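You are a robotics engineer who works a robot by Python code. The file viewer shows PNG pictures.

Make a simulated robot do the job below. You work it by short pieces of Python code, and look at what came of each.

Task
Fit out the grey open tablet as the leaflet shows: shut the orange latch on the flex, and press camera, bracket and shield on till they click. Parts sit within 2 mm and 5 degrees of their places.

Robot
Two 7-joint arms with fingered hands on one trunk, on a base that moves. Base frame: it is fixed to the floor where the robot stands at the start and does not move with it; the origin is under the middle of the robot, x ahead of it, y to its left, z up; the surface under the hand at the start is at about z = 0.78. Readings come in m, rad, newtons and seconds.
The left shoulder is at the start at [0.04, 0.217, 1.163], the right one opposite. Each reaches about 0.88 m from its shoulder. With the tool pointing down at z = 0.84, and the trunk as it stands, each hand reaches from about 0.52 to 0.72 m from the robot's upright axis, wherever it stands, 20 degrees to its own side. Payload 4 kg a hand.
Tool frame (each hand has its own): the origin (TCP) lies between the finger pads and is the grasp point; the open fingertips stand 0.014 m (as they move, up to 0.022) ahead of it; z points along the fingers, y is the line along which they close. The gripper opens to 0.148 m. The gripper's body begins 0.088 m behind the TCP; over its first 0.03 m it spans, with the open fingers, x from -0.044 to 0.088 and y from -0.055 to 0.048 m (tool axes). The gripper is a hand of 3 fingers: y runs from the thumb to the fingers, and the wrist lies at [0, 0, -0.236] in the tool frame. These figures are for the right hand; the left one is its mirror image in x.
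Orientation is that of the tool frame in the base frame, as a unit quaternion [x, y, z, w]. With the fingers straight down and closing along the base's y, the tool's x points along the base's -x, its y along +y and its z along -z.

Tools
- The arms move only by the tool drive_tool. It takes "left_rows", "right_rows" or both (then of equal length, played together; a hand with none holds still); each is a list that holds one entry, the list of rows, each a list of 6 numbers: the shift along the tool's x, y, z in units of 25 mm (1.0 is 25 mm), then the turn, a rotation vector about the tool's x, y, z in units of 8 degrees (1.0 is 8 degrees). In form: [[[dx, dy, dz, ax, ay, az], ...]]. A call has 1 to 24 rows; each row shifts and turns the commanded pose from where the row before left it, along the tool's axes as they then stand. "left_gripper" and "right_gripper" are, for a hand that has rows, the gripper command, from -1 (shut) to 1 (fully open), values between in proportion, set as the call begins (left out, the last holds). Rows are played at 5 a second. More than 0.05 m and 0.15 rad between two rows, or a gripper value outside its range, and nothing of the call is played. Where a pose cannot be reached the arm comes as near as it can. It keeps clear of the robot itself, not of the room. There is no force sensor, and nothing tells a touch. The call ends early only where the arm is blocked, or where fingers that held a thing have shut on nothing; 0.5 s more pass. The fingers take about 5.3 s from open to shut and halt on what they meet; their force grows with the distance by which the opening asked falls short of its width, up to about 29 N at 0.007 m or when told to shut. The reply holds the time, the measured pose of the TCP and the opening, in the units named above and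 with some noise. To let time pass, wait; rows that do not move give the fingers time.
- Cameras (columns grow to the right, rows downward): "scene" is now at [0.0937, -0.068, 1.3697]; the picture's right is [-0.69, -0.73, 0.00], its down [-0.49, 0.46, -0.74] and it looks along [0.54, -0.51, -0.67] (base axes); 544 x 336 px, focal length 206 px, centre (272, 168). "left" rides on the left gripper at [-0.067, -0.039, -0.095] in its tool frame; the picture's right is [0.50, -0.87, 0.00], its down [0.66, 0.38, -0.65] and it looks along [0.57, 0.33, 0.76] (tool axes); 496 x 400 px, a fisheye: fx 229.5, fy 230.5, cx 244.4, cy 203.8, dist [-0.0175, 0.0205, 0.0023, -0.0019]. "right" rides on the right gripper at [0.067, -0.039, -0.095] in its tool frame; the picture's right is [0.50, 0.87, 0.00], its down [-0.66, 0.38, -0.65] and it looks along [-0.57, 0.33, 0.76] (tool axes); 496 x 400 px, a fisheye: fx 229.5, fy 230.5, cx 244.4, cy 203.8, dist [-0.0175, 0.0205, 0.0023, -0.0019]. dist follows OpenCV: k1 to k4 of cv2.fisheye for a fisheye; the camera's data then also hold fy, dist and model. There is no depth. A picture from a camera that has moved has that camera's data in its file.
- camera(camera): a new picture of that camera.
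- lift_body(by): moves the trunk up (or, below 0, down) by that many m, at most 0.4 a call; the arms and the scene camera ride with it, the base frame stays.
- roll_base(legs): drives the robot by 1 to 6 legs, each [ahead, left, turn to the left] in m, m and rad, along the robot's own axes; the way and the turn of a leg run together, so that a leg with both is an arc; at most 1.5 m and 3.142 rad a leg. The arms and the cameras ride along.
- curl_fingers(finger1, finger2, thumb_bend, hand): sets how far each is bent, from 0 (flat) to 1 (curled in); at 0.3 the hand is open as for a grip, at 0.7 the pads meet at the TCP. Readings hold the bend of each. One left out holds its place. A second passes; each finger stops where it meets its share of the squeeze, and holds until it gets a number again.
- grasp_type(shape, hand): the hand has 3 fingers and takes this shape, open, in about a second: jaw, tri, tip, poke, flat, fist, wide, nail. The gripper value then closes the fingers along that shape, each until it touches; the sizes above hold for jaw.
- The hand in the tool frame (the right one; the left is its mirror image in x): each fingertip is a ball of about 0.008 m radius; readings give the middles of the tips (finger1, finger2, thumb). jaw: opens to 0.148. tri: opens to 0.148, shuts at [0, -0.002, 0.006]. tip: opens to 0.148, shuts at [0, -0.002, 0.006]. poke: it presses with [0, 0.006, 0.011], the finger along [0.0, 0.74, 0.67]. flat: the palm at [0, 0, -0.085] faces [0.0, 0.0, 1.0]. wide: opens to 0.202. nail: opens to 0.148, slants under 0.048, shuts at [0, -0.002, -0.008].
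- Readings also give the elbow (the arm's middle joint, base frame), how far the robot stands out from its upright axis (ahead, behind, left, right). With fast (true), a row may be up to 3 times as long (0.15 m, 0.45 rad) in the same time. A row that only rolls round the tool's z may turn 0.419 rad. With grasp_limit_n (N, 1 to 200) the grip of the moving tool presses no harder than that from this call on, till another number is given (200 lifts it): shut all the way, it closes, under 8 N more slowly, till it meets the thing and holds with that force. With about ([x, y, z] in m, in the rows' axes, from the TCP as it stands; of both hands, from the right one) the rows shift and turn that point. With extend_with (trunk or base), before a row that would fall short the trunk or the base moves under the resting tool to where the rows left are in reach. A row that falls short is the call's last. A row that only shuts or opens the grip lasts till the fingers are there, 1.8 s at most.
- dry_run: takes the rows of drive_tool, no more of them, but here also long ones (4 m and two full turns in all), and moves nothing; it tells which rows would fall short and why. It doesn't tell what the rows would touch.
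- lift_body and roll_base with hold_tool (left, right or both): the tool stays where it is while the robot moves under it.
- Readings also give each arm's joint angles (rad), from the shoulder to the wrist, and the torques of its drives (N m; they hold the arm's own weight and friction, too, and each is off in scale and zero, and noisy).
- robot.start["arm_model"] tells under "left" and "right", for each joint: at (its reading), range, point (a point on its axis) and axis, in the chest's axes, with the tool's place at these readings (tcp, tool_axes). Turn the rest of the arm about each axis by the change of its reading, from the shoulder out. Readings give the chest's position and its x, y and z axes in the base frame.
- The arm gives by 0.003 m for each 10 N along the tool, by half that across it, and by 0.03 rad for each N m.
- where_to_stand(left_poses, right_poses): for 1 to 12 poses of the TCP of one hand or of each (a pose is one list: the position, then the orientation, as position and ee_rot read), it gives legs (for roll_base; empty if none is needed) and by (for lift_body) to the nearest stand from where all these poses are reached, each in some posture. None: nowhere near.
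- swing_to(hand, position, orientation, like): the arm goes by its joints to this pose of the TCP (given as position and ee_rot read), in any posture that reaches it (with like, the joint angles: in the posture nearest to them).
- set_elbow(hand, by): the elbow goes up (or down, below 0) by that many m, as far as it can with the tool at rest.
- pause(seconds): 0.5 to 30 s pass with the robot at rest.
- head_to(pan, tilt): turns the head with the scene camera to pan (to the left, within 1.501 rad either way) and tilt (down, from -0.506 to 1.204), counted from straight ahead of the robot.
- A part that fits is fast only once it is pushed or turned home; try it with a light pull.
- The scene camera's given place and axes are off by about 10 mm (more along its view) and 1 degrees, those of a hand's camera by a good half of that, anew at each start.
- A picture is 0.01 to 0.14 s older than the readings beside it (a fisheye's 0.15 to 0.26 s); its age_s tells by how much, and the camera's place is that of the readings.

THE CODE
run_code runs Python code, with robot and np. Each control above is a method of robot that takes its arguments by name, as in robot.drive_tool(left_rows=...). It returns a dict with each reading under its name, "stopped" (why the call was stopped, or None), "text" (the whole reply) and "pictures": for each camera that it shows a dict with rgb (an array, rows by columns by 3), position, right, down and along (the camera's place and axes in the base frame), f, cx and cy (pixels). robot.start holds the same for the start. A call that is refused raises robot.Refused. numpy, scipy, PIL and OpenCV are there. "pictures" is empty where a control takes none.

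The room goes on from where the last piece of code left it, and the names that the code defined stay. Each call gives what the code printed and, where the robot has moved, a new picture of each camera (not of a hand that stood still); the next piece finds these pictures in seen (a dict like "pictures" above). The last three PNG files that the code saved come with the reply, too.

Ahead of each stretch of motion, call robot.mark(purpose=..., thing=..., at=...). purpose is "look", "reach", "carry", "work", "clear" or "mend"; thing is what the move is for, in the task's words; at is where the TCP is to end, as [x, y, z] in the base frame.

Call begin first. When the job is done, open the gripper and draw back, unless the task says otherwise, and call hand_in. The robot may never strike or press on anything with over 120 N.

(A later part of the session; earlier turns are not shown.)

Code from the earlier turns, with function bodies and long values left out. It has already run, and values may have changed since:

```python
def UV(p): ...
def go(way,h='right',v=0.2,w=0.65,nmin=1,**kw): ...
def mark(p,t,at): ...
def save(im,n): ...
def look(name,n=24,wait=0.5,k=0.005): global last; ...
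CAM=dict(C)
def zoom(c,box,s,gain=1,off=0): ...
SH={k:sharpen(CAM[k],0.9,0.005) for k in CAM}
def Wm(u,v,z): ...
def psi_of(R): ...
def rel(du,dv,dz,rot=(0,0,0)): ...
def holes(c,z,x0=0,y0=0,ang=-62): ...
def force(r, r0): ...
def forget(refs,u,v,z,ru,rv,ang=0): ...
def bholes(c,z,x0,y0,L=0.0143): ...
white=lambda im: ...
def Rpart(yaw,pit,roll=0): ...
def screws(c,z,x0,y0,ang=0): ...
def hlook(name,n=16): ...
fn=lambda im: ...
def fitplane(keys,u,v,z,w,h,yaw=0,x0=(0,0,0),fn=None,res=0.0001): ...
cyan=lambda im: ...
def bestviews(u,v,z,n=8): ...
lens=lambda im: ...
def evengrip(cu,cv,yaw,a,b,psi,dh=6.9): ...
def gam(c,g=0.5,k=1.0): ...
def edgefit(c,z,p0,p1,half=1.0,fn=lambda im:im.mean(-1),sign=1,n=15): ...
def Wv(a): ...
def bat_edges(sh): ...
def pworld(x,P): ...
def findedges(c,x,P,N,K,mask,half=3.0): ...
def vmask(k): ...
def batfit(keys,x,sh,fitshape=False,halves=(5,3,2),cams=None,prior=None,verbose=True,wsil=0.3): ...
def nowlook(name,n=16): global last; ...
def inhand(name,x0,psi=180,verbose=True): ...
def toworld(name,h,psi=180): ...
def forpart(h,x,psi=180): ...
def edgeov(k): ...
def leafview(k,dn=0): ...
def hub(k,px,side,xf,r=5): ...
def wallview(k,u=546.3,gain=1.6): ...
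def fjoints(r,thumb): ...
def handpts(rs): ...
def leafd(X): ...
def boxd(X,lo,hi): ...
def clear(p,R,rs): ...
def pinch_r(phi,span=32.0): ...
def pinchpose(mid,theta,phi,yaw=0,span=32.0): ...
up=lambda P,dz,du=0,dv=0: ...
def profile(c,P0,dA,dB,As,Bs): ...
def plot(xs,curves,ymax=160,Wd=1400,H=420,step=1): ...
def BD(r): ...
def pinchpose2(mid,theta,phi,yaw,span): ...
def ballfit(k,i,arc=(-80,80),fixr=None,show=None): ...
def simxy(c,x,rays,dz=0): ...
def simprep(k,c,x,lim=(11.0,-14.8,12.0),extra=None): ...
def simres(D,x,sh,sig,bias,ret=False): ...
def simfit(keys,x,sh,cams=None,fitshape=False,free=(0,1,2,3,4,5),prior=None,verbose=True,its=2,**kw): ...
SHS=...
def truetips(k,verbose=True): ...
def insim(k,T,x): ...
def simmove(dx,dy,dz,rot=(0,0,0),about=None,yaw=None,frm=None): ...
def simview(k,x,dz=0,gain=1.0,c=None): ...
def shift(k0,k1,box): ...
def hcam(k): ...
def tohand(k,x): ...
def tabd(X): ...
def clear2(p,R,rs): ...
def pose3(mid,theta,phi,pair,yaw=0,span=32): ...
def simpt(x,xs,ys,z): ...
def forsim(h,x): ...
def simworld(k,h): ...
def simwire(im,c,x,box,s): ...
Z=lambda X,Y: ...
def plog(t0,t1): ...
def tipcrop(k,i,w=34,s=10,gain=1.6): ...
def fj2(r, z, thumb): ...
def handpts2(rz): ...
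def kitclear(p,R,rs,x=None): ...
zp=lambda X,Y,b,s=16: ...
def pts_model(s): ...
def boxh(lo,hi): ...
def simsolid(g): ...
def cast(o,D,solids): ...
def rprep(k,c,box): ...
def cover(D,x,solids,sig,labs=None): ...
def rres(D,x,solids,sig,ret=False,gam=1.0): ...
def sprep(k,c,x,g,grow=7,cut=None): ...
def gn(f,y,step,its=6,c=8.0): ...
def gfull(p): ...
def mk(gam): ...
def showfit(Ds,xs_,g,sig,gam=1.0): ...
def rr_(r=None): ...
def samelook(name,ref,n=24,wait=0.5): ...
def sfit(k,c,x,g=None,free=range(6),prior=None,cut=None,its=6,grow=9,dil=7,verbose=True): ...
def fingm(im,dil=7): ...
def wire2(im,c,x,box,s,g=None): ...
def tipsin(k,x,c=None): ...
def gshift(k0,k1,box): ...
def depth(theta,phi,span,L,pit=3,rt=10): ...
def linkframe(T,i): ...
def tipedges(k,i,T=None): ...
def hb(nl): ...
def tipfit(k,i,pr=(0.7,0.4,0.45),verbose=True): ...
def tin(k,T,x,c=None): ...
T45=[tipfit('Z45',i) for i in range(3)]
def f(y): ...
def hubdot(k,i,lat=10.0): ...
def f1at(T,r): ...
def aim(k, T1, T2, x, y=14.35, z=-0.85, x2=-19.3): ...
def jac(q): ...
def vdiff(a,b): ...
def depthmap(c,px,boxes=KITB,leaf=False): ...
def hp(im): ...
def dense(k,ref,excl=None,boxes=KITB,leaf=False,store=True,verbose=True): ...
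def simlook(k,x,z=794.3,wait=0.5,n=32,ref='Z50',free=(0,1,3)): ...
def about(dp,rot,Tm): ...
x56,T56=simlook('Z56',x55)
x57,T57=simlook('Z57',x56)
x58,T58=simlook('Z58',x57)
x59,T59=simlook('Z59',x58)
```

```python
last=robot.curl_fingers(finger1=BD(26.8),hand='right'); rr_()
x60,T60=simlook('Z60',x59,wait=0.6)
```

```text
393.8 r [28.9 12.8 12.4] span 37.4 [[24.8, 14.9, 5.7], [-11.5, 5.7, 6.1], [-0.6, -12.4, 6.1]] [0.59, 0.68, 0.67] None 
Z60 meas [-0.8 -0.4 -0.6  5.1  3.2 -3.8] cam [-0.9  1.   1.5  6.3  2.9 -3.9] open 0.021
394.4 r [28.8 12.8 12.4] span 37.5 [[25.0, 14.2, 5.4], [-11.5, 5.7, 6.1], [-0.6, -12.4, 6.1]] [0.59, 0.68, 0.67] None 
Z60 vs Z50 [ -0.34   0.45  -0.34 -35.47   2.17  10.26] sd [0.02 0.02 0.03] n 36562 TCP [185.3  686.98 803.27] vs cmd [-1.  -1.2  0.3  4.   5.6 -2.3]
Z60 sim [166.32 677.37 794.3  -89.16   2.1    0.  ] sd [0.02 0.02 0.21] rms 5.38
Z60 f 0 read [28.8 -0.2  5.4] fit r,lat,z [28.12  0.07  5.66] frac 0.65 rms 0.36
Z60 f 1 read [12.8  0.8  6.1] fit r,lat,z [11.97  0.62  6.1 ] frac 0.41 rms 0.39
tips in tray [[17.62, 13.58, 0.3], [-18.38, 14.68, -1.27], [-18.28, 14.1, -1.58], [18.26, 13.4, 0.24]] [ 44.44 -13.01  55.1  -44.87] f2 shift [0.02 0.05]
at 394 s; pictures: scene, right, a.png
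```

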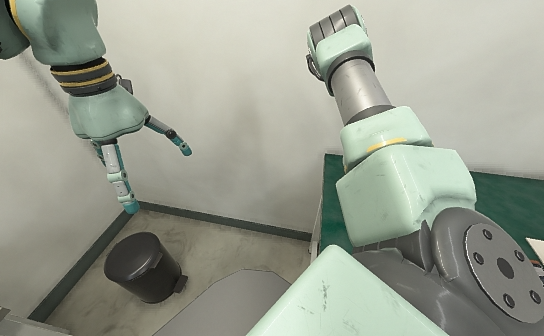

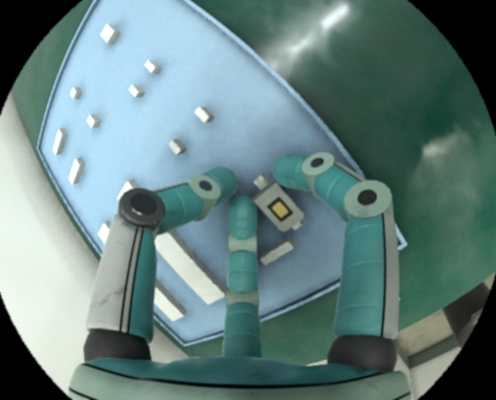

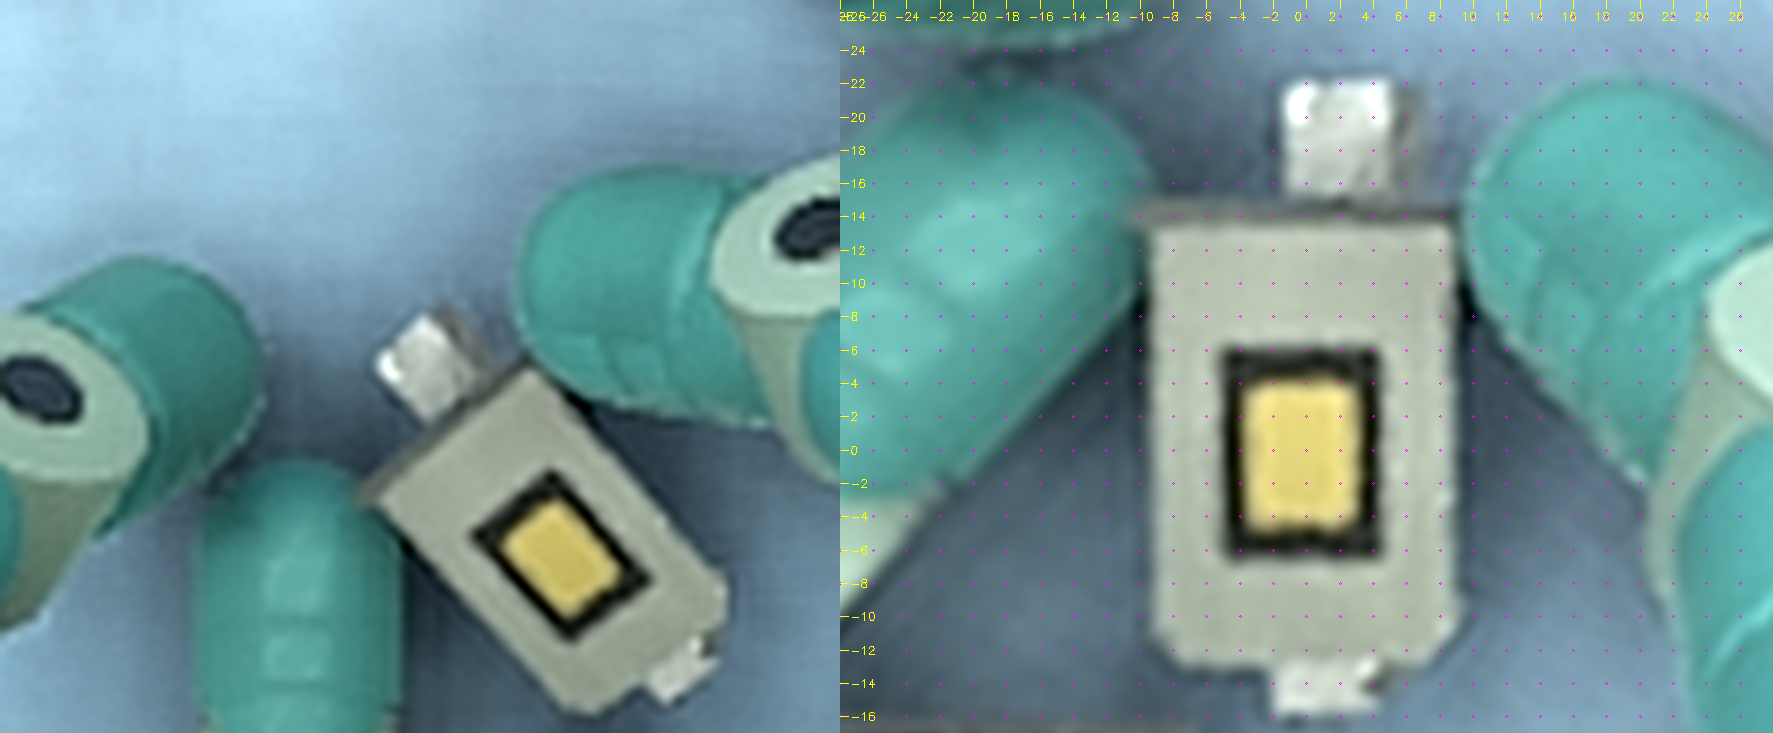

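```python
last=robot.curl_fingers(finger1=BD(25.5),hand='right'); rr_()
x61,T61=simlook('Z61',x60,wait=0.5)
def drift(a,b): print(a,b,'card',gshift(a,b,(268,197,293,222)),'f2',gshift(a,b,(231,212,254,245)),'f1 hub',gshift(a,b,(305,153,330,172)))
drift('Z60','Z61')
```

```text
395.2 r [27.2 12.8 12.4] span 36.0 [[23.6, 13.5, 6.1], [-11.5, 5.7, 6.1], [-0.6, -12.4, 6.1]] [0.6, 0.67, 0.67] None 
Z61 meas [-0.8 -0.4 -0.6  5.1  3.2 -3.8] cam [-0.9  1.   1.5  6.3  2.9 -3.9] open 0.0197
395.7 r [27.4 12.8 12.4] span 36.2 [[23.8, 13.6, 5.6], [-11.5, 5.7, 6.1], [-0.6, -12.4, 6.1]] [0.6, 0.68, 0.67] None 
Z61 vs Z50 [ -0.34   0.45  -0.33 -35.47   2.15  10.3 ] sd [0.02 0.02 0.03] n 36517 TCP [185.3  686.98 803.27] vs cmd [-0.9 -1.2  0.3  4.   5.6 -2.2]
Z61 sim [166.54 677.79 794.3  -89.36   2.1    0.  ] sd [0.02 0.02 0.19] rms 5.32
Z61 f 0 read [27.4 -0.1  5.6] fit r,lat,z [26.93  0.13  5.75] frac 0.69 rms 0.22
Z61 f 1 read [12.8  0.8  6.1] fit r,lat,z [11.88  1.04  6.19] frac 0.47 rms 0.59
tips in tray [[16.83, 13.73, 0.31], [-18.23, 14.77, -1.19], [-17.91, 13.81, -1.57], [18.62, 13.23, 0.14]] [ 43.6  -12.93  54.68 -44.62] f2 shift [-0.07 -0.35]
Z60 Z61 card [-0.83  0.13] f2 [-0.06 -0.53] f1 hub [-1.72  0.69]
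at 396 s; pictures: scene, a.png
```

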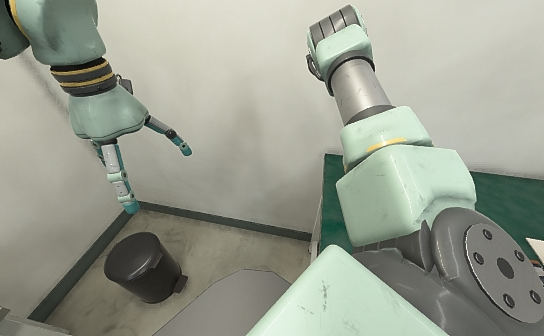

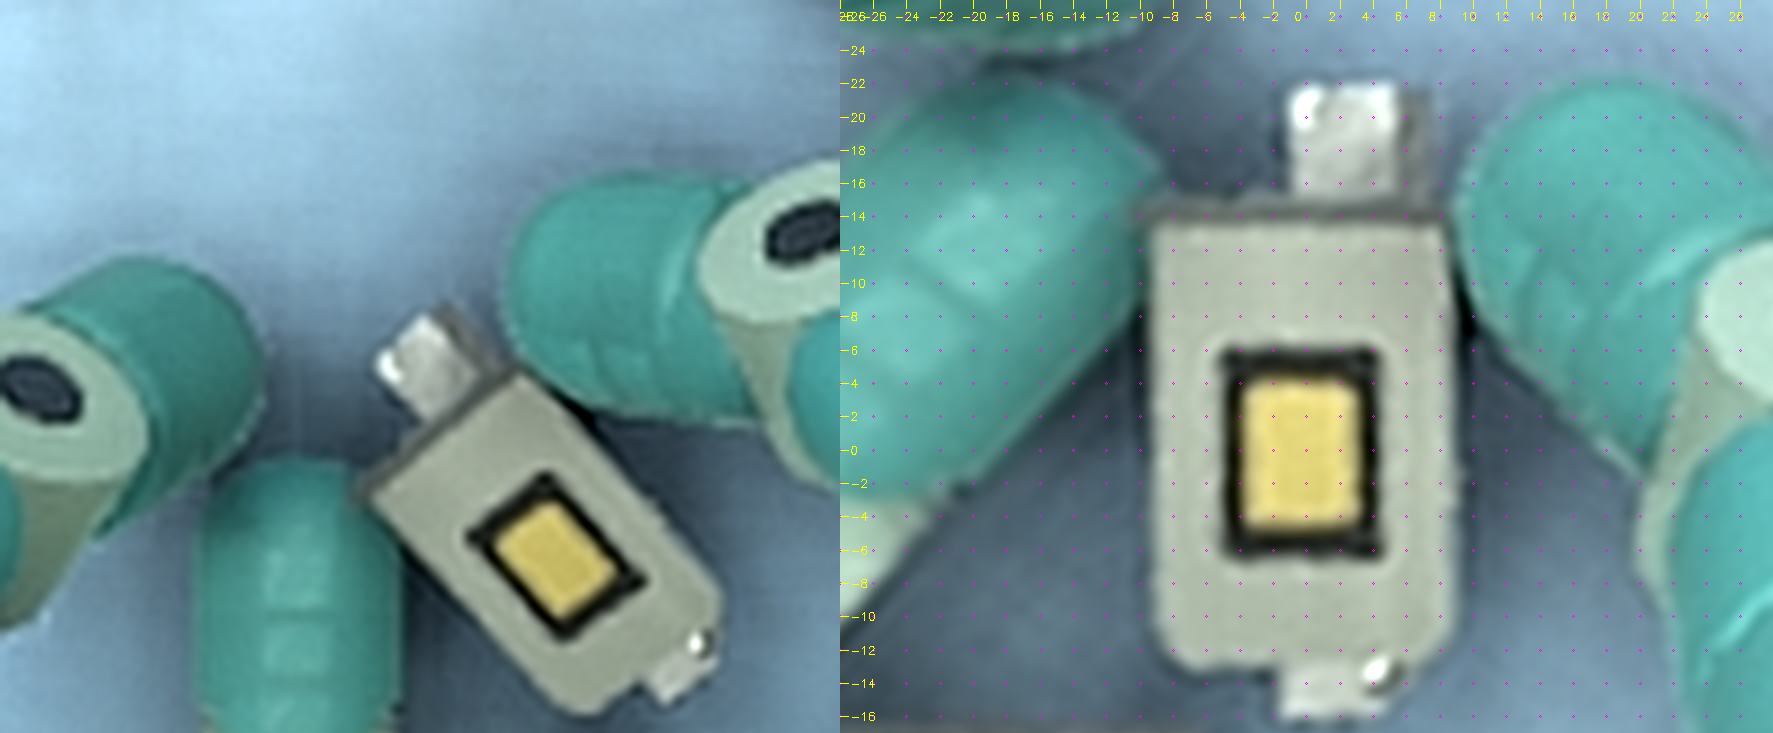

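```python
mark('carry','SIM tray',Wm(570,517,818))
go([rel(0,0,5)],v=0.012,nmin=3)
look('Z62',32); rr_(); dense('Z62','Z50',[168,677,26]); drift('Z61','Z62')
box=(225,140,325,240)
save(np.hstack([zoom(SH[k],box,9,1.4,10) for k in ('Z61','Z62')]),'a')
```

```text
t 396.7 cmd [0.1862 0.6882 0.808 ] err mm [-0.7 -0.  -0.1] deg [ 0.29  0.19 -0.22] open 0.0197 q [-1.14, 2.531, -0.754, 1.834, -0.047, 0.243, 1.36]
Z62 meas [-0.7  0.1  0.   5.1  3.2 -3.8] cam [-0.2 -1.2  0.7  5.6  3.6 -2.3] open 0.0197
397.2 r [26.8 12.8 12.4] span 35.4 [[23.0, 13.8, 5.9], [-11.5, 5.7, 6.1], [-0.6, -12.4, 6.1]] [0.6, 0.68, 0.67] None 
Z62 vs Z50 [ -0.29   0.16   4.51 -35.02   1.64  10.41] sd [0.03 0.02 0.03] n 36237 TCP [185.35 686.69 808.12] vs cmd [-0.9 -1.5  0.2  4.4  5.1 -2.1]
Z61 Z62 card [ 0.28 -1.72] f2 [-0.08  0.76] f1 hub [-1.31  1.14]
at 397 s; pictures: scene, right, a.png
```

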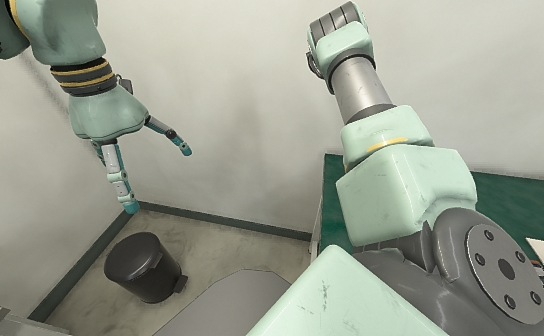

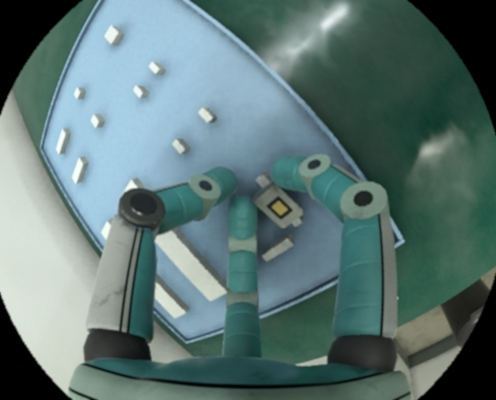

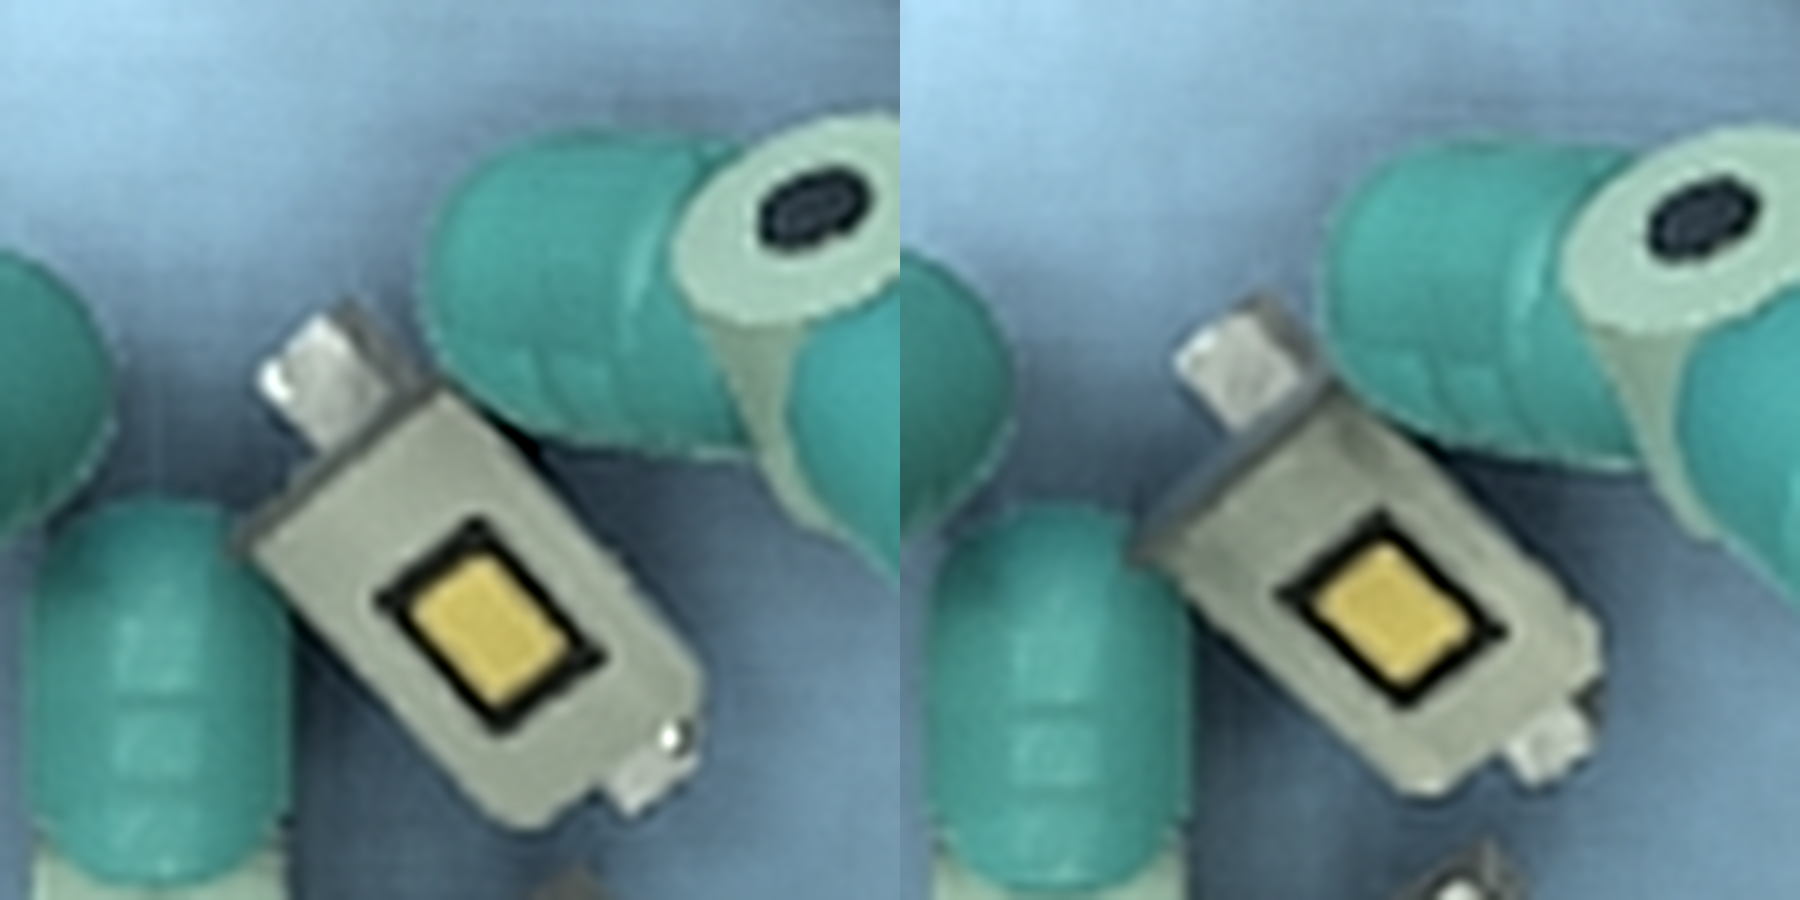

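```python
x62,D=sfit('Z62',CAM['Z62'],[166.8,677.7,796.6,-89,12,-2]); T62=[tipfit('Z62',0,pr=(1,1.5,0.25)),tipfit('Z62',1)]; print(tin('Z62',T62+[T45[1]],x62))
print((UV(pworld(x62,[(0,-12.5,-2.07),(0,14.3,-1.04)]))*1000).round(2))
x,_=simfit(['Z62'],x62,SHS,its=3); print((UV(pworld(x,[(0,-12.5,-2.07),(0,14.3,-1.04)]))*1000).round(2))
x61f,D=sfit('Z61',CAM['Z61'],x61); print((UV(pworld(x61f,[(0,-12.5,-2.07),(0,14.3,-1.04)]))*1000).round(2))
save(simview('Z62',x62,-0.8,1.5),'a')
```

```text
Z62 sim [166.84 677.54 796.88 -88.61  13.64   1.72] sd [0.03 0.05 0.13 0.31 0.47 0.51] rms 6.54
Z62 f 0 read [26.8  0.5  5.9] fit r,lat,z [26.9   0.66  5.87] frac 0.63 rms 0.32
Z62 f 1 read [12.8  0.8  6.1] fit r,lat,z [12.28  0.23  6.15] frac 0.51 rms 0.09
[[ 16.87  13.14   0.12]
 [-17.69  13.91  -2.6 ]
 [-17.64  13.74  -2.63]]
[[155.18 677.32 791.92]
 [180.98 677.91 799.24]]
['Z62'] sim [166.92 677.34 797.39 -88.46  13.8    1.37] sd [0.09 0.2  0.53 0.3  0.56 0.59] sig,bias [ 0.92 -0.12] rms 6.9 
[[155.28 677.08 792.39]
 [181.05 677.75 799.79]]
Z61 sim [166.63 677.61 794.79 -89.2    1.93  -0.51] sd [0.03 0.05 0.12 0.21 0.39 0.39] rms 5.3
[[154.2  677.42 792.3 ]
 [180.95 677.8  794.23]]
at 397 s; pictures: a.png
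```

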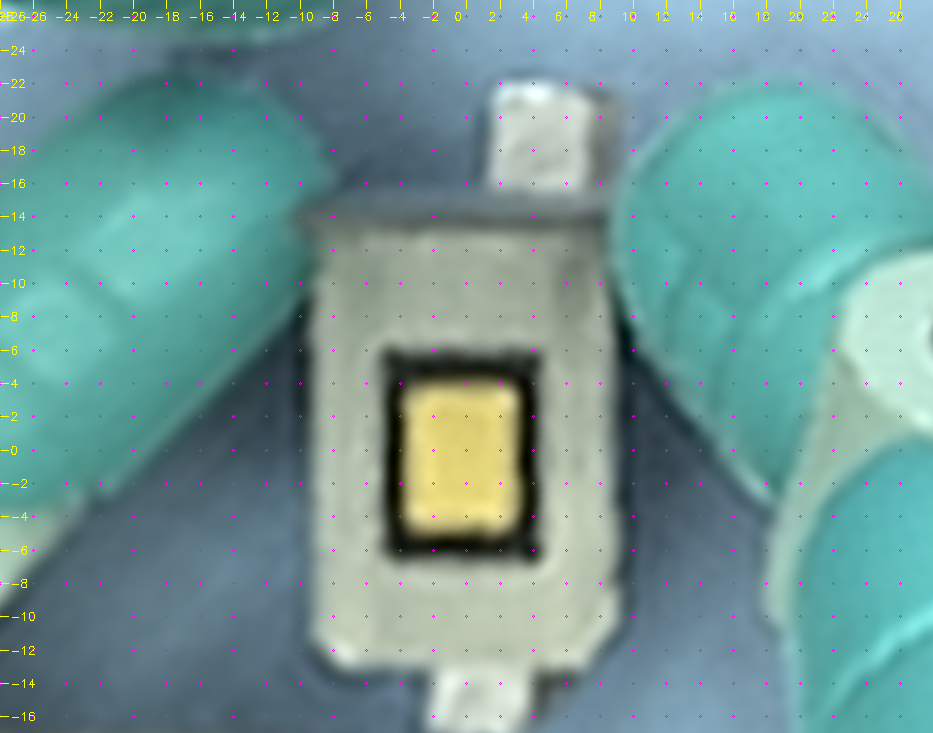

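```python
look('Z63',32,wait=1.5); rr_(); dense('Z63','Z50',[168,677,26]); drift('Z62','Z63')
```

```text
Z63 meas [-0.7  0.1  0.   5.1  3.2 -3.8] cam [-0.2 -1.2  0.7  5.6  3.5 -2.4] open 0.0197
398.7 r [26.8 12.8 12.4] span 35.4 [[23.0, 13.8, 5.9], [-11.5, 5.7, 6.1], [-0.6, -12.4, 6.1]] [0.6, 0.68, 0.67] None 
Z63 vs Z50 [ -0.28   0.21   4.47 -34.94   1.51  10.39] sd [0.03 0.02 0.03] n 36237 TCP [185.35 686.74 808.08] vs cmd [-0.9 -1.4  0.1  4.5  4.9 -2.1]
Z62 Z63 card [-0.01  0.03] f2 [0.01 0.  ] f1 hub [-0. -0.]
at 399 s; pictures: scene
```

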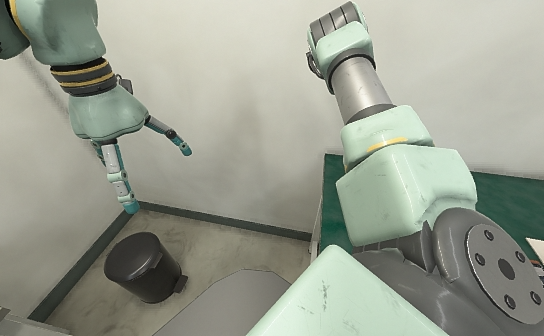

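```python
mark('mend','SIM tray',Wm(186,688,804))
go([rel(0.2,0,-4.2)],v=0.012,nmin=3)
look('Z64',32); rr_(); dense('Z64','Z50',[168,677,26]); drift('Z61','Z64')
def holdlook(k,x,prev,wait=0.5):
    if wait is not None: look(k,32,wait); rr_(); dense(k,'Z50',[168,677,26]); drift(prev,k)
    x,D=sfit(k,CAM[k],x); T=[tipfit(k,0,pr=(1,1.5,0.25)),tipfit(k,1,pr=(1,1.5,0.25))]; print(tin(k,T,x).tolist(),'f2 vs free',gshift('Z59',k,(231,212,254,245)),hubdot(k,0))
    print('nose bottom, faceplate',(UV(pworld(x,[(0,-12.5,-2.07),(0,14.3,-1.04)]))*1000).round(2).tolist())
    box=(225,140,325,240); save(np.hstack([zoom(SH[prev],box,7,1.4,10),zoom(SH[k],box,7,1.4,10),simview(k,x,-0.8,1.5)[:700,130:800]]),'a')
    return x,T
x64,T64=holdlook('Z64',x61+[0,0,0.9,0,2,0],'Z61',None)
```

```text
t 399.5 cmd [0.1864 0.6882 0.8038] err mm [ 0.9 -0.9  0.3] deg [ 0.29  0.19 -0.22] open 0.0197 q [-1.15, 2.525, -0.749, 1.829, -0.045, 0.239, 1.361]
Z64 meas [ 0.2 -0.4  0.2  5.1  3.2 -3.8] cam [-0.6  0.1  0.8  6.5  3.6 -3.3] open 0.0197
400.0 r [26.8 12.8 12.4] span 35.4 [[23.0, 13.8, 5.9], [-11.5, 5.7, 6.1], [-0.6, -12.4, 6.1]] [0.6, 0.68, 0.67] None 
Z64 vs Z50 [  0.67   0.52   0.51 -35.43   1.67  10.25] sd [0.03 0.02 0.03] n 36237 TCP [186.31 687.05 804.12] vs cmd [-0.1 -1.1  0.4  4.   5.1 -2.3]
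Z61 Z64 card [-0.05  0.14] f2 [-0.09  0.77] f1 hub [-1.31  1.14]
Z64 sim [167.48 677.99 795.06 -89.2    4.48   2.27] sd [0.03 0.06 0.14 0.32 0.61 0.51] rms 6.63
Z64 f 0 read [26.8  0.5  5.9] fit r,lat,z [26.32  0.67  5.86] frac 0.69 rms 0.21
Z64 f 1 read [12.8  0.8  6.1] fit r,lat,z [11.84  1.49  6.01] frac 0.37 rms 0.32
[[16.27, 13.5, 0.2], [-18.28, 15.11, -2.16]] f2 vs free [-0.18  0.23] [ 42.87 -13.35  53.9  -44.59]
nose bottom, faceplate [[155.17, 677.9, 792.02], [181.81, 678.23, 795.14]]
at 400 s; pictures: scene, right
```

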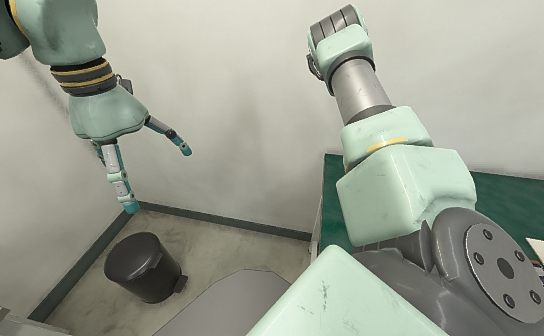

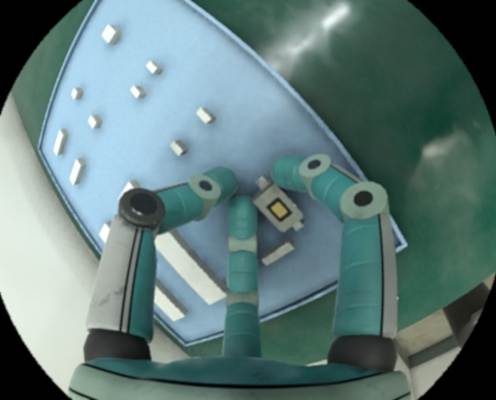

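```python
last=robot.curl_fingers(finger1=BD(24.3),hand='right'); rr_()
x65,T65=holdlook('Z65',x64,'Z64')
```

```text
400.8 r [26.5 12.8 12.4] span 35.3 [[23.0, 13.1, 6.9], [-11.5, 5.7, 6.1], [-0.6, -12.4, 6.1]] [0.6, 0.67, 0.67] None 
Z65 meas [ 0.3 -0.5  0.2  5.1  3.2 -3.8] cam [-0.6  0.   0.8  6.5  3.5 -3.4] open 0.0185
401.3 r [25.7 12.8 12.4] span 34.7 [[22.5, 12.4, 6.8], [-11.5, 5.7, 6.1], [-0.6, -12.4, 6.1]] [0.6, 0.67, 0.67] None 
Z65 vs Z50 [  0.71   0.72   0.21 -35.72   1.92  10.  ] sd [0.03 0.02 0.03] n 36199 TCP [186.35 687.25 803.82] vs cmd [-0.1 -0.9  0.1  3.7  5.3 -2.5]
Z64 Z65 card [-0.83 -1.1 ] f2 [-0.24 -0.17] f1 hub [-3.27  0.02]
Z65 sim [168.48 677.81 795.66 -86.37   3.52   0.37] sd [0.04 0.06 0.15 0.33 0.61 0.5 ] rms 7.27
Z65 f 0 read [25.7 -0.5  6.8] fit r,lat,z [25.83 -0.1   6.24] frac 0.69 rms 0.29
Z65 f 1 read [12.8  0.8  6.1] fit r,lat,z [12.13  1.59  6.04] frac 0.67 rms 0.64
[[16.29, 12.67, -0.91], [-18.3, 14.94, -2.29]] f2 vs free [-0.43  0.06] [ 41.52 -12.34  52.68 -43.95]
nose bottom, faceplate [[156.15, 677.04, 792.83], [182.78, 678.72, 795.5]]
at 401 s; pictures: scene
```

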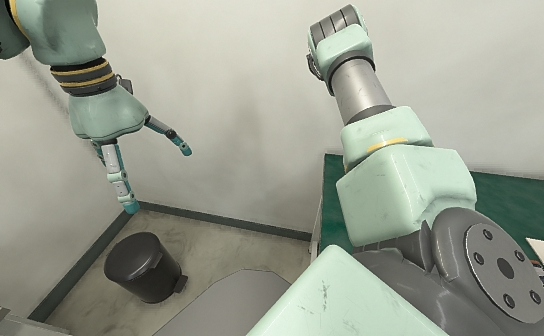

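```python
box=(225,140,325,240)
save(np.hstack([zoom(SH[k],box,9,1.4,10) for k in ('Z64','Z65')]),'a')
save(np.hstack([simview('Z64',x64,-0.8,1.5),simview('Z65',x65,-0.8,1.5)]),'b')
for k in ['Z57','Z58','Z59','Z60','Z61','Z62','Z64','Z65']: print(k,hubdot(k,0),hubdot(k,2),'f2 pad',gshift('Z59',k,(231,212,254,238)),'f2 hub',gshift('Z59',k,(224,236,262,256)),'f2 knuckle',gshift('Z59',k,(222,280,264,312)))
```

```text
Z57 [ 47.35 -13.17  56.92 -45.63] [ 23.67 -15.88  45.29 -41.05] f2 pad [0.   0.01] f2 hub [-0.01  0.01] f2 knuckle [ 0.13 -0.23]
Z58 [ 47.34 -13.17  56.92 -45.63] [ 23.67 -15.88  46.13 -40.95] f2 pad [0.04 0.02] f2 hub [-0.01  0.  ] f2 knuckle [0.13 0.01]
Z59 [ 47.35 -13.16  56.92 -45.63] [ 23.67 -15.88  45.63 -41.23] f2 pad [-0.  0.] f2 hub [-0.  0.] f2 knuckle [0. 0.]
Z60 [ 44.44 -13.01  55.1  -44.87] [ 23.67 -15.88  45.3  -41.04] f2 pad [-0.02  0.02] f2 hub [-0.01  0.  ] f2 knuckle [ 0.03 -0.03]
Z61 [ 43.6  -12.93  54.68 -44.62] [ 23.67 -15.88  45.62 -41.24] f2 pad [ 0.01 -0.46] f2 hub [-0.1  -0.39] f2 knuckle [-0.05 -0.21]
Z62 [ 42.87 -13.36  53.9  -44.59] [ 23.67 -15.88  45.61 -41.24] f2 pad [-0.16  0.3 ] f2 hub [-0.11  0.22] f2 knuckle [ 0.38 -1.42]
Z64 [ 42.87 -13.35  53.9  -44.59] [ 23.67 -15.88  45.79 -40.76] f2 pad [-0.14  0.3 ] f2 hub [-0.12  0.25] f2 knuckle [ 0.25 -0.12]
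Z65 [ 41.52 -12.34  52.68 -43.95] [ 23.67 -15.88  45.78 -40.77] f2 pad [-0.31 -0.04] f2 hub [-0.65  0.08] f2 knuckle [ 0.08 -0.15]
at 401 s; pictures: a.png, b.png
```

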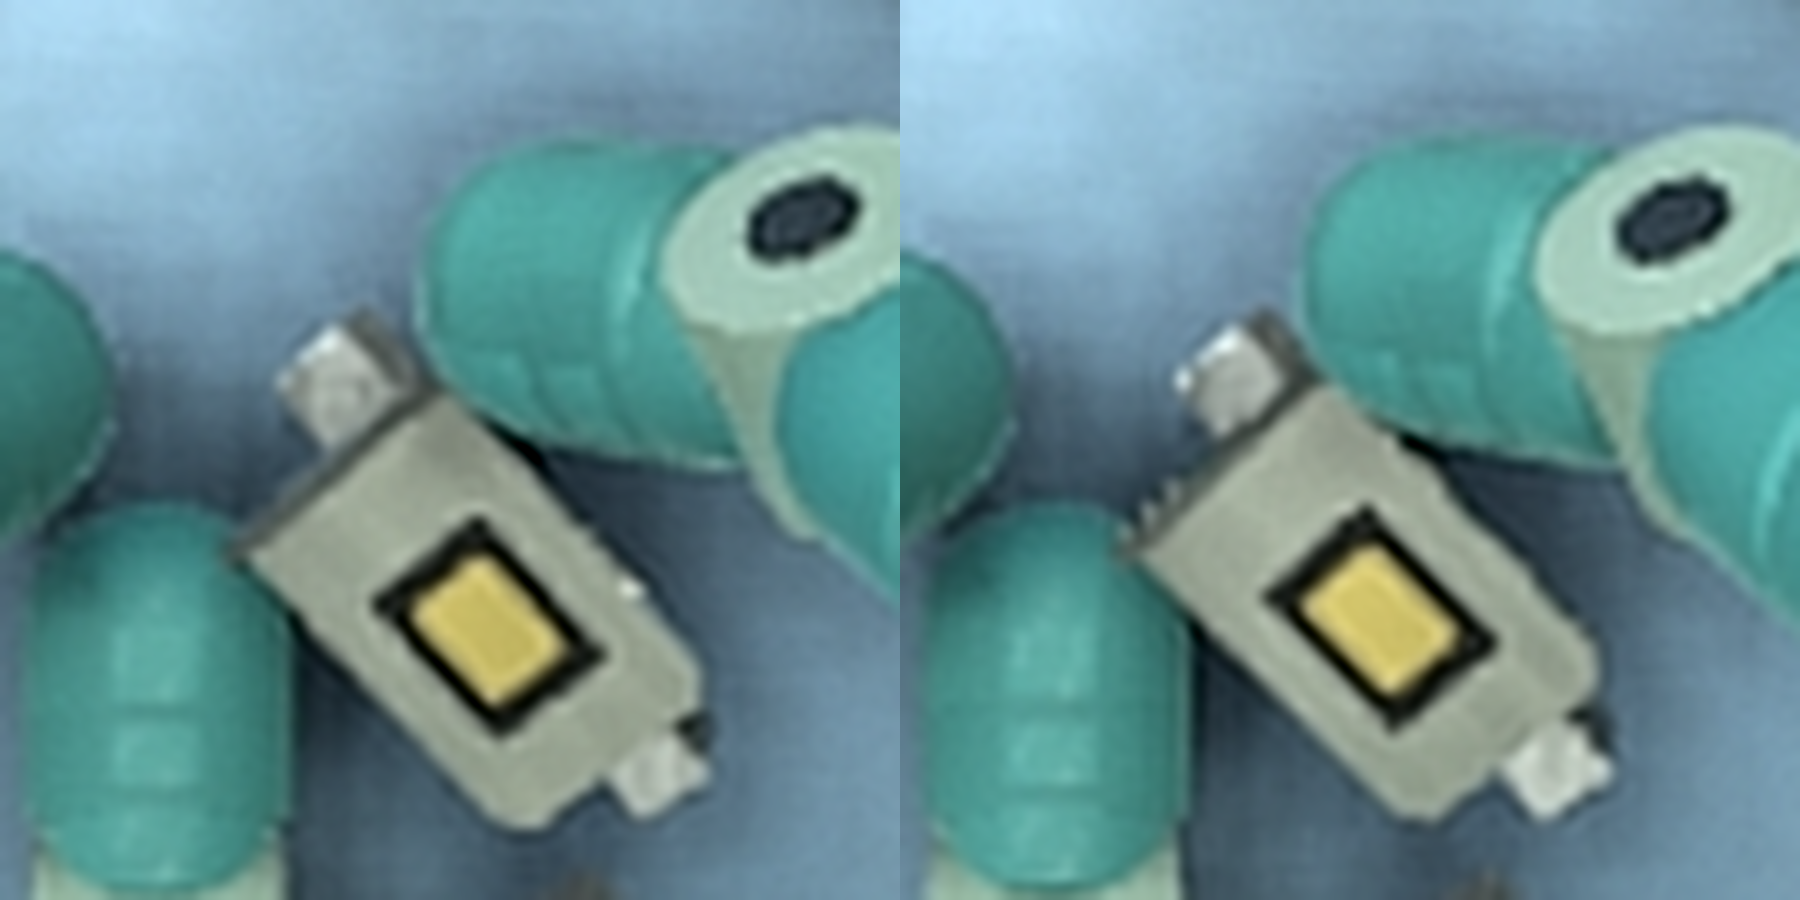

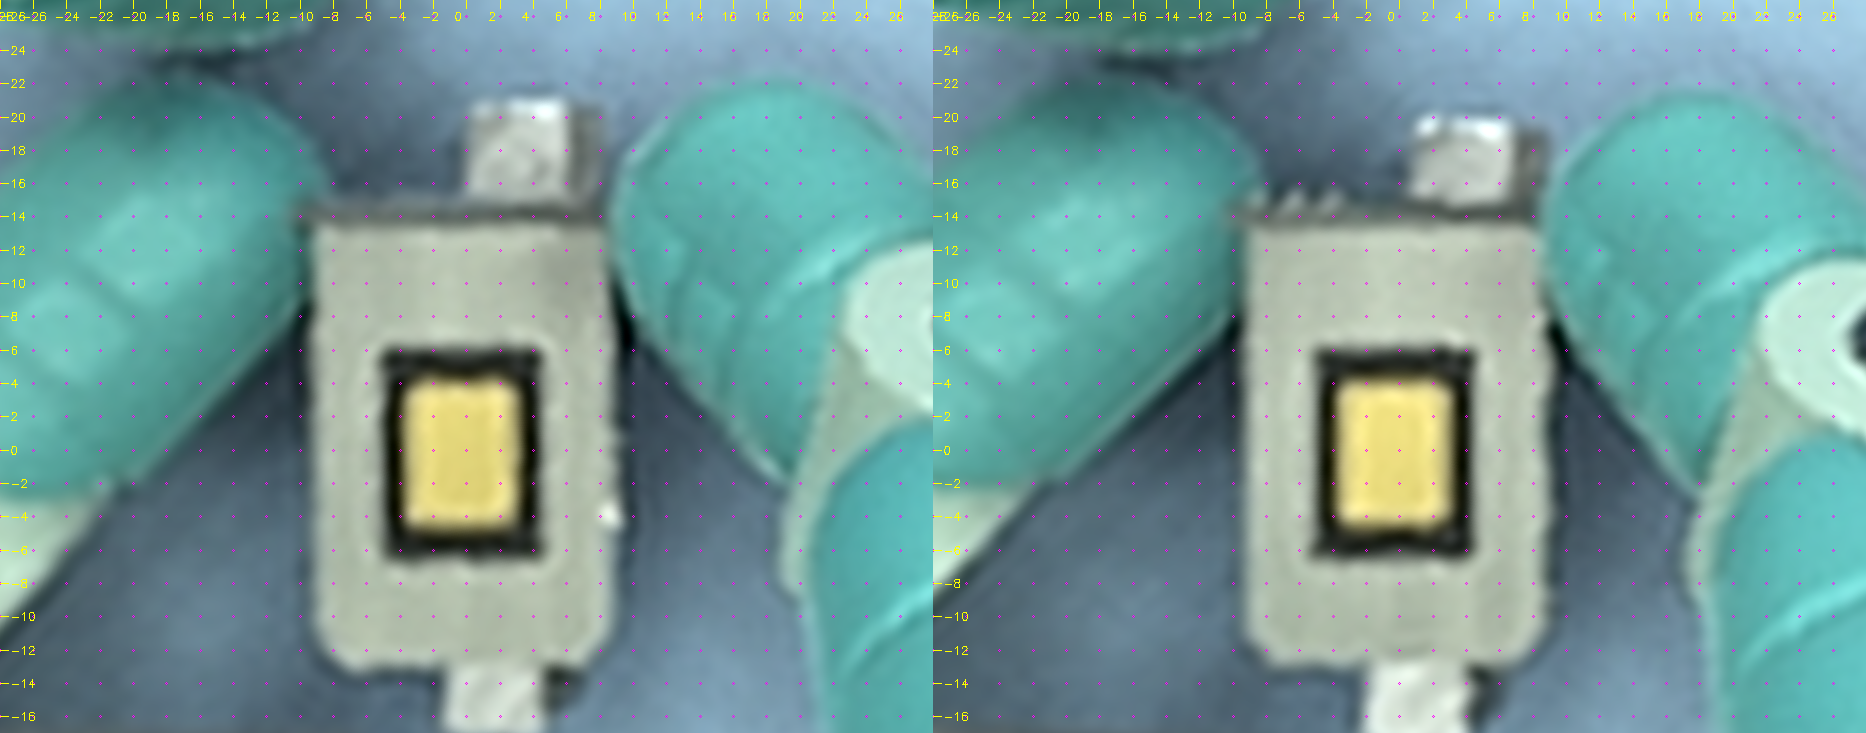

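```python
mark('carry','SIM tray',Wm(570,517,818))
go([rel(0,0,3.2)],v=0.012,nmin=2)
x66,T66=holdlook('Z66',x65+[0,0,2.2,0,3,0],'Z65')
save(np.hstack([zoom(SH[k],box,9,1.4,10) for k in ('Z65','Z66')]),'b')
```

```text
t 402.1 cmd [0.1864 0.6882 0.807 ] err mm [-1.5 -0.2  0.9] deg [ 0.29  0.19 -0.22] open 0.0186 q [-1.141, 2.527, -0.754, 1.833, -0.047, 0.243, 1.358]
Z66 meas [-1.5 -0.1  0.9  5.1  3.2 -3.8] cam [ 0.1 -0.6  0.1  4.   1.5 -4.1] open 0.0186
402.6 r [25.7 12.8 12.4] span 34.7 [[22.5, 12.4, 6.8], [-11.5, 5.7, 6.1], [-0.6, -12.4, 6.1]] [0.6, 0.67, 0.67] None 
Z66 vs Z50 [  0.78   0.46   3.62 -35.28   1.68  10.27] sd [0.03 0.02 0.03] n 36199 TCP [186.42 686.99 807.23] vs cmd [-0.  -1.2  0.3  4.2  5.1 -2.2]
Z65 Z66 card [ 0.34 -1.44] f2 [ 0.03 -0.01] f1 hub [0.1 0.1]
Z66 sim [168.77 677.37 797.56 -86.04  11.21  -1.21] sd [0.03 0.06 0.14 0.31 0.46 0.51] rms 6.84
Z66 f 0 read [25.7 -0.5  6.8] fit r,lat,z [26.05 -0.18  6.28] frac 0.69 rms 0.26
Z66 f 1 read [12.8  0.8  6.1] fit r,lat,z [12.17  0.51  6.02] frac 0.49 rms 0.14
[[16.38, 12.42, -1.54], [-17.8, 13.86, -2.43]] f2 vs free [-0.4   0.05] [ 41.53 -12.41  52.63 -44.04]
nose bottom, faceplate [[156.95, 676.51, 793.1], [182.97, 678.34, 799.32]]
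at 403 s; pictures: scene, right, b.png
```

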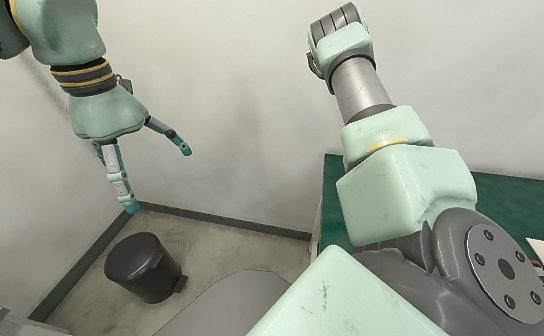

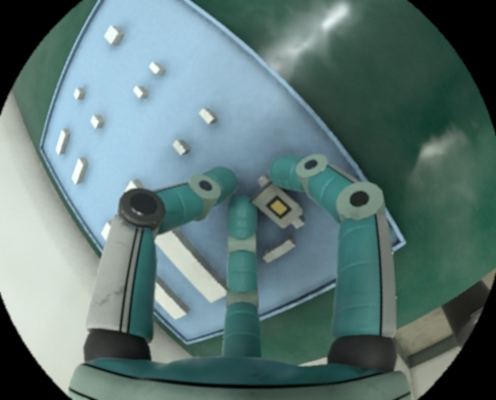

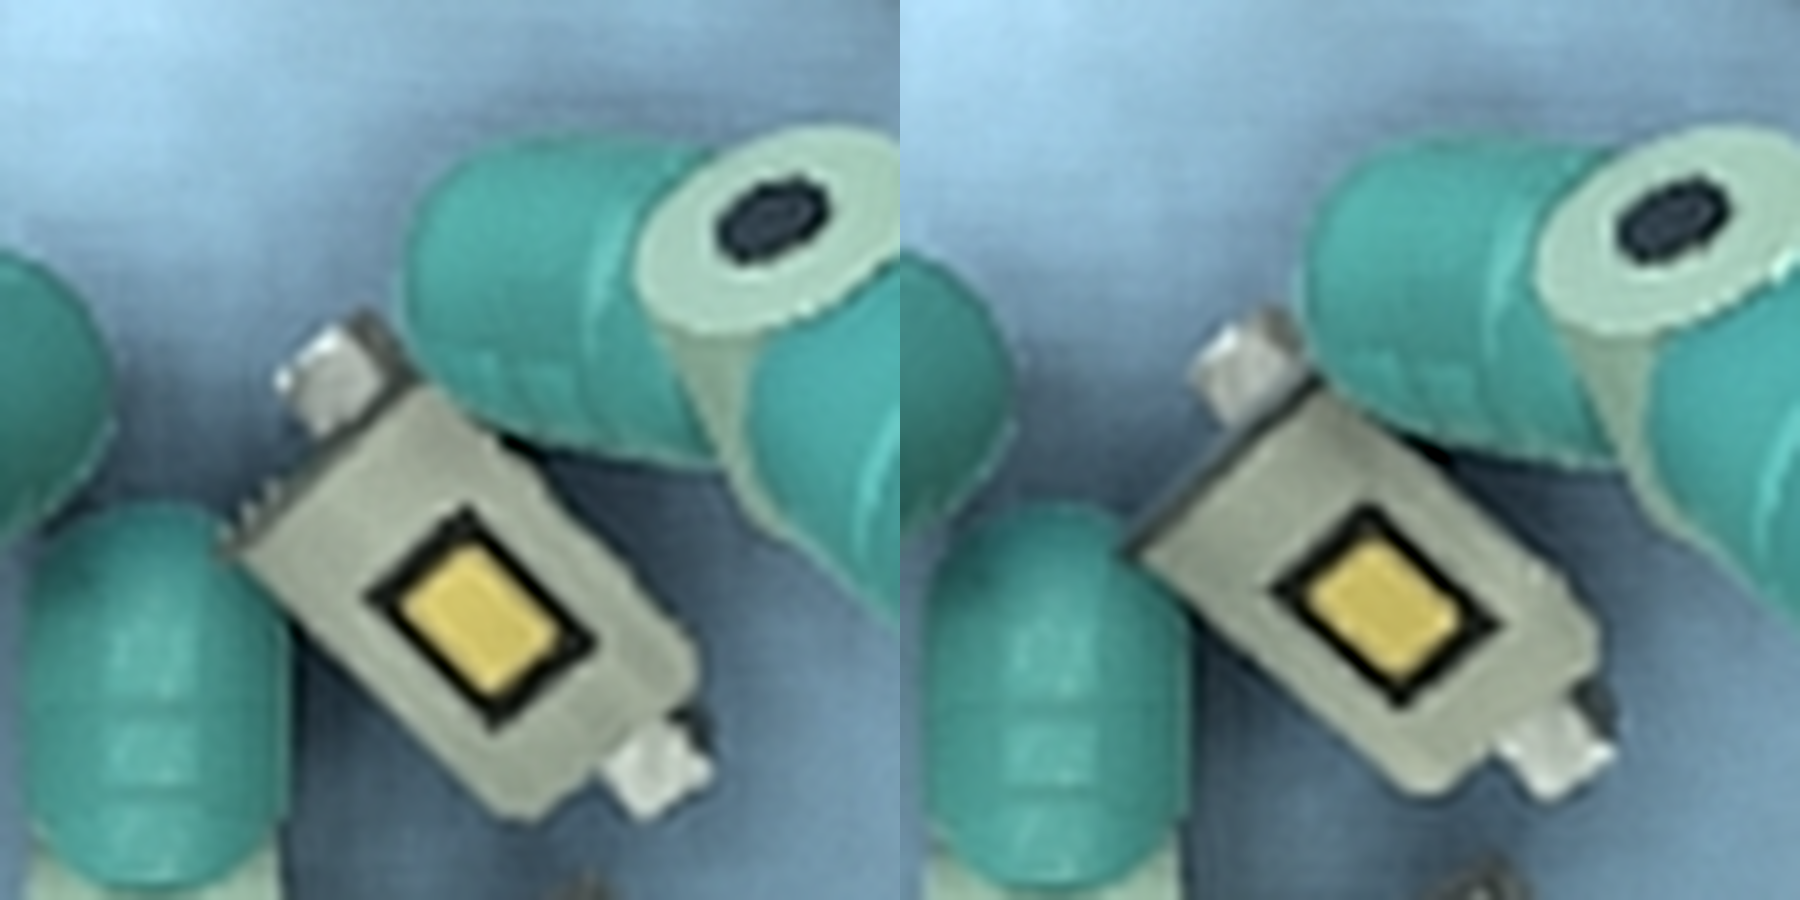

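```python
mark('mend','SIM tray',Wm(186,688,804))
go([rel(-0.3,0,-3.0)],v=0.012,nmin=2,grasp_limit_n=7)
last=robot.curl_fingers(finger2=BD(9.1),hand='right'); rr_()
x67,T67=holdlook('Z67',x65,'Z65')
save(np.hstack([zoom(SH[k],box,9,1.4,10) for k in ('Z65','Z67')]),'b'); save(simview('Z67',x67,-0.8,1.5),'c')
k='Z67'; print('f2 pad',gshift('Z59',k,(231,212,254,238)),'f2 hub',gshift('Z59',k,(224,236,262,256)),hubdot(k,2))
```

```text
t 403.5 cmd [0.1861 0.6882 0.804 ] err mm [-0.9  0.4  0. ] deg [ 0.29  0.19 -0.22] open 0.0185 q [-1.152, 2.527, -0.745, 1.827, -0.042, 0.239, 1.361]
404.3 r [25.5 10.5 12.4] span 32.7 [[21.9, 13.1, 6.7], [-9.6, 4.2, 6.8], [-0.6, -12.4, 6.1]] [0.61, 0.67, 0.67] None 
Z67 meas [-0.8  0.4  0.1  5.1  3.2 -3.8] cam [-0.4  1.8  0.4  6.   4.5 -3.7] open 0.0183
404.8 r [25.5 10.5 12.4] span 32.7 [[21.9, 13.1, 6.7], [-9.6, 4.2, 6.8], [-0.6, -12.4, 6.1]] [0.61, 0.67, 0.67] None 
Z67 vs Z50 [ -0.09   0.74   0.4  -35.3    2.02  10.3 ] sd [0.03 0.02 0.03] n 36068 TCP [185.54 687.27 804.01] vs cmd [-0.6 -0.9  0.1  4.1  5.4 -2.2]
Z65 Z67 card [-2.16  1.35] f2 [ 0.07 -2.58] f1 hub [0.43 1.3 ]
Z67 sim [168.05 678.83 797.19 -92.36   4.55  -4.58] sd [0.04 0.07 0.18 0.36 0.61 0.53] rms 8.65
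Z67 f 0 read [25.5  0.4  6.7] fit r,lat,z [25.04  0.89  6.21] frac 0.63 rms 0.14
Z67 f 1 read [10.4  1.2  6.8] fit r,lat,z [10.87  1.17  6.29] frac 0.73 rms 0.57
[[14.59, 13.11, -4.15], [-17.82, 13.13, -2.15]] f2 vs free [-0.23 -2.5 ] [ 41.44 -13.41  52.93 -44.35]
nose bottom, faceplate [[155.76, 679.17, 794.14], [182.37, 678.15, 797.29]]
f2 pad [-0.09 -2.66] f2 hub [-0.94 -2.15] [ 23.66 -15.88  45.28 -41.04]
at 405 s; pictures: scene, right, b.png, c.png
```

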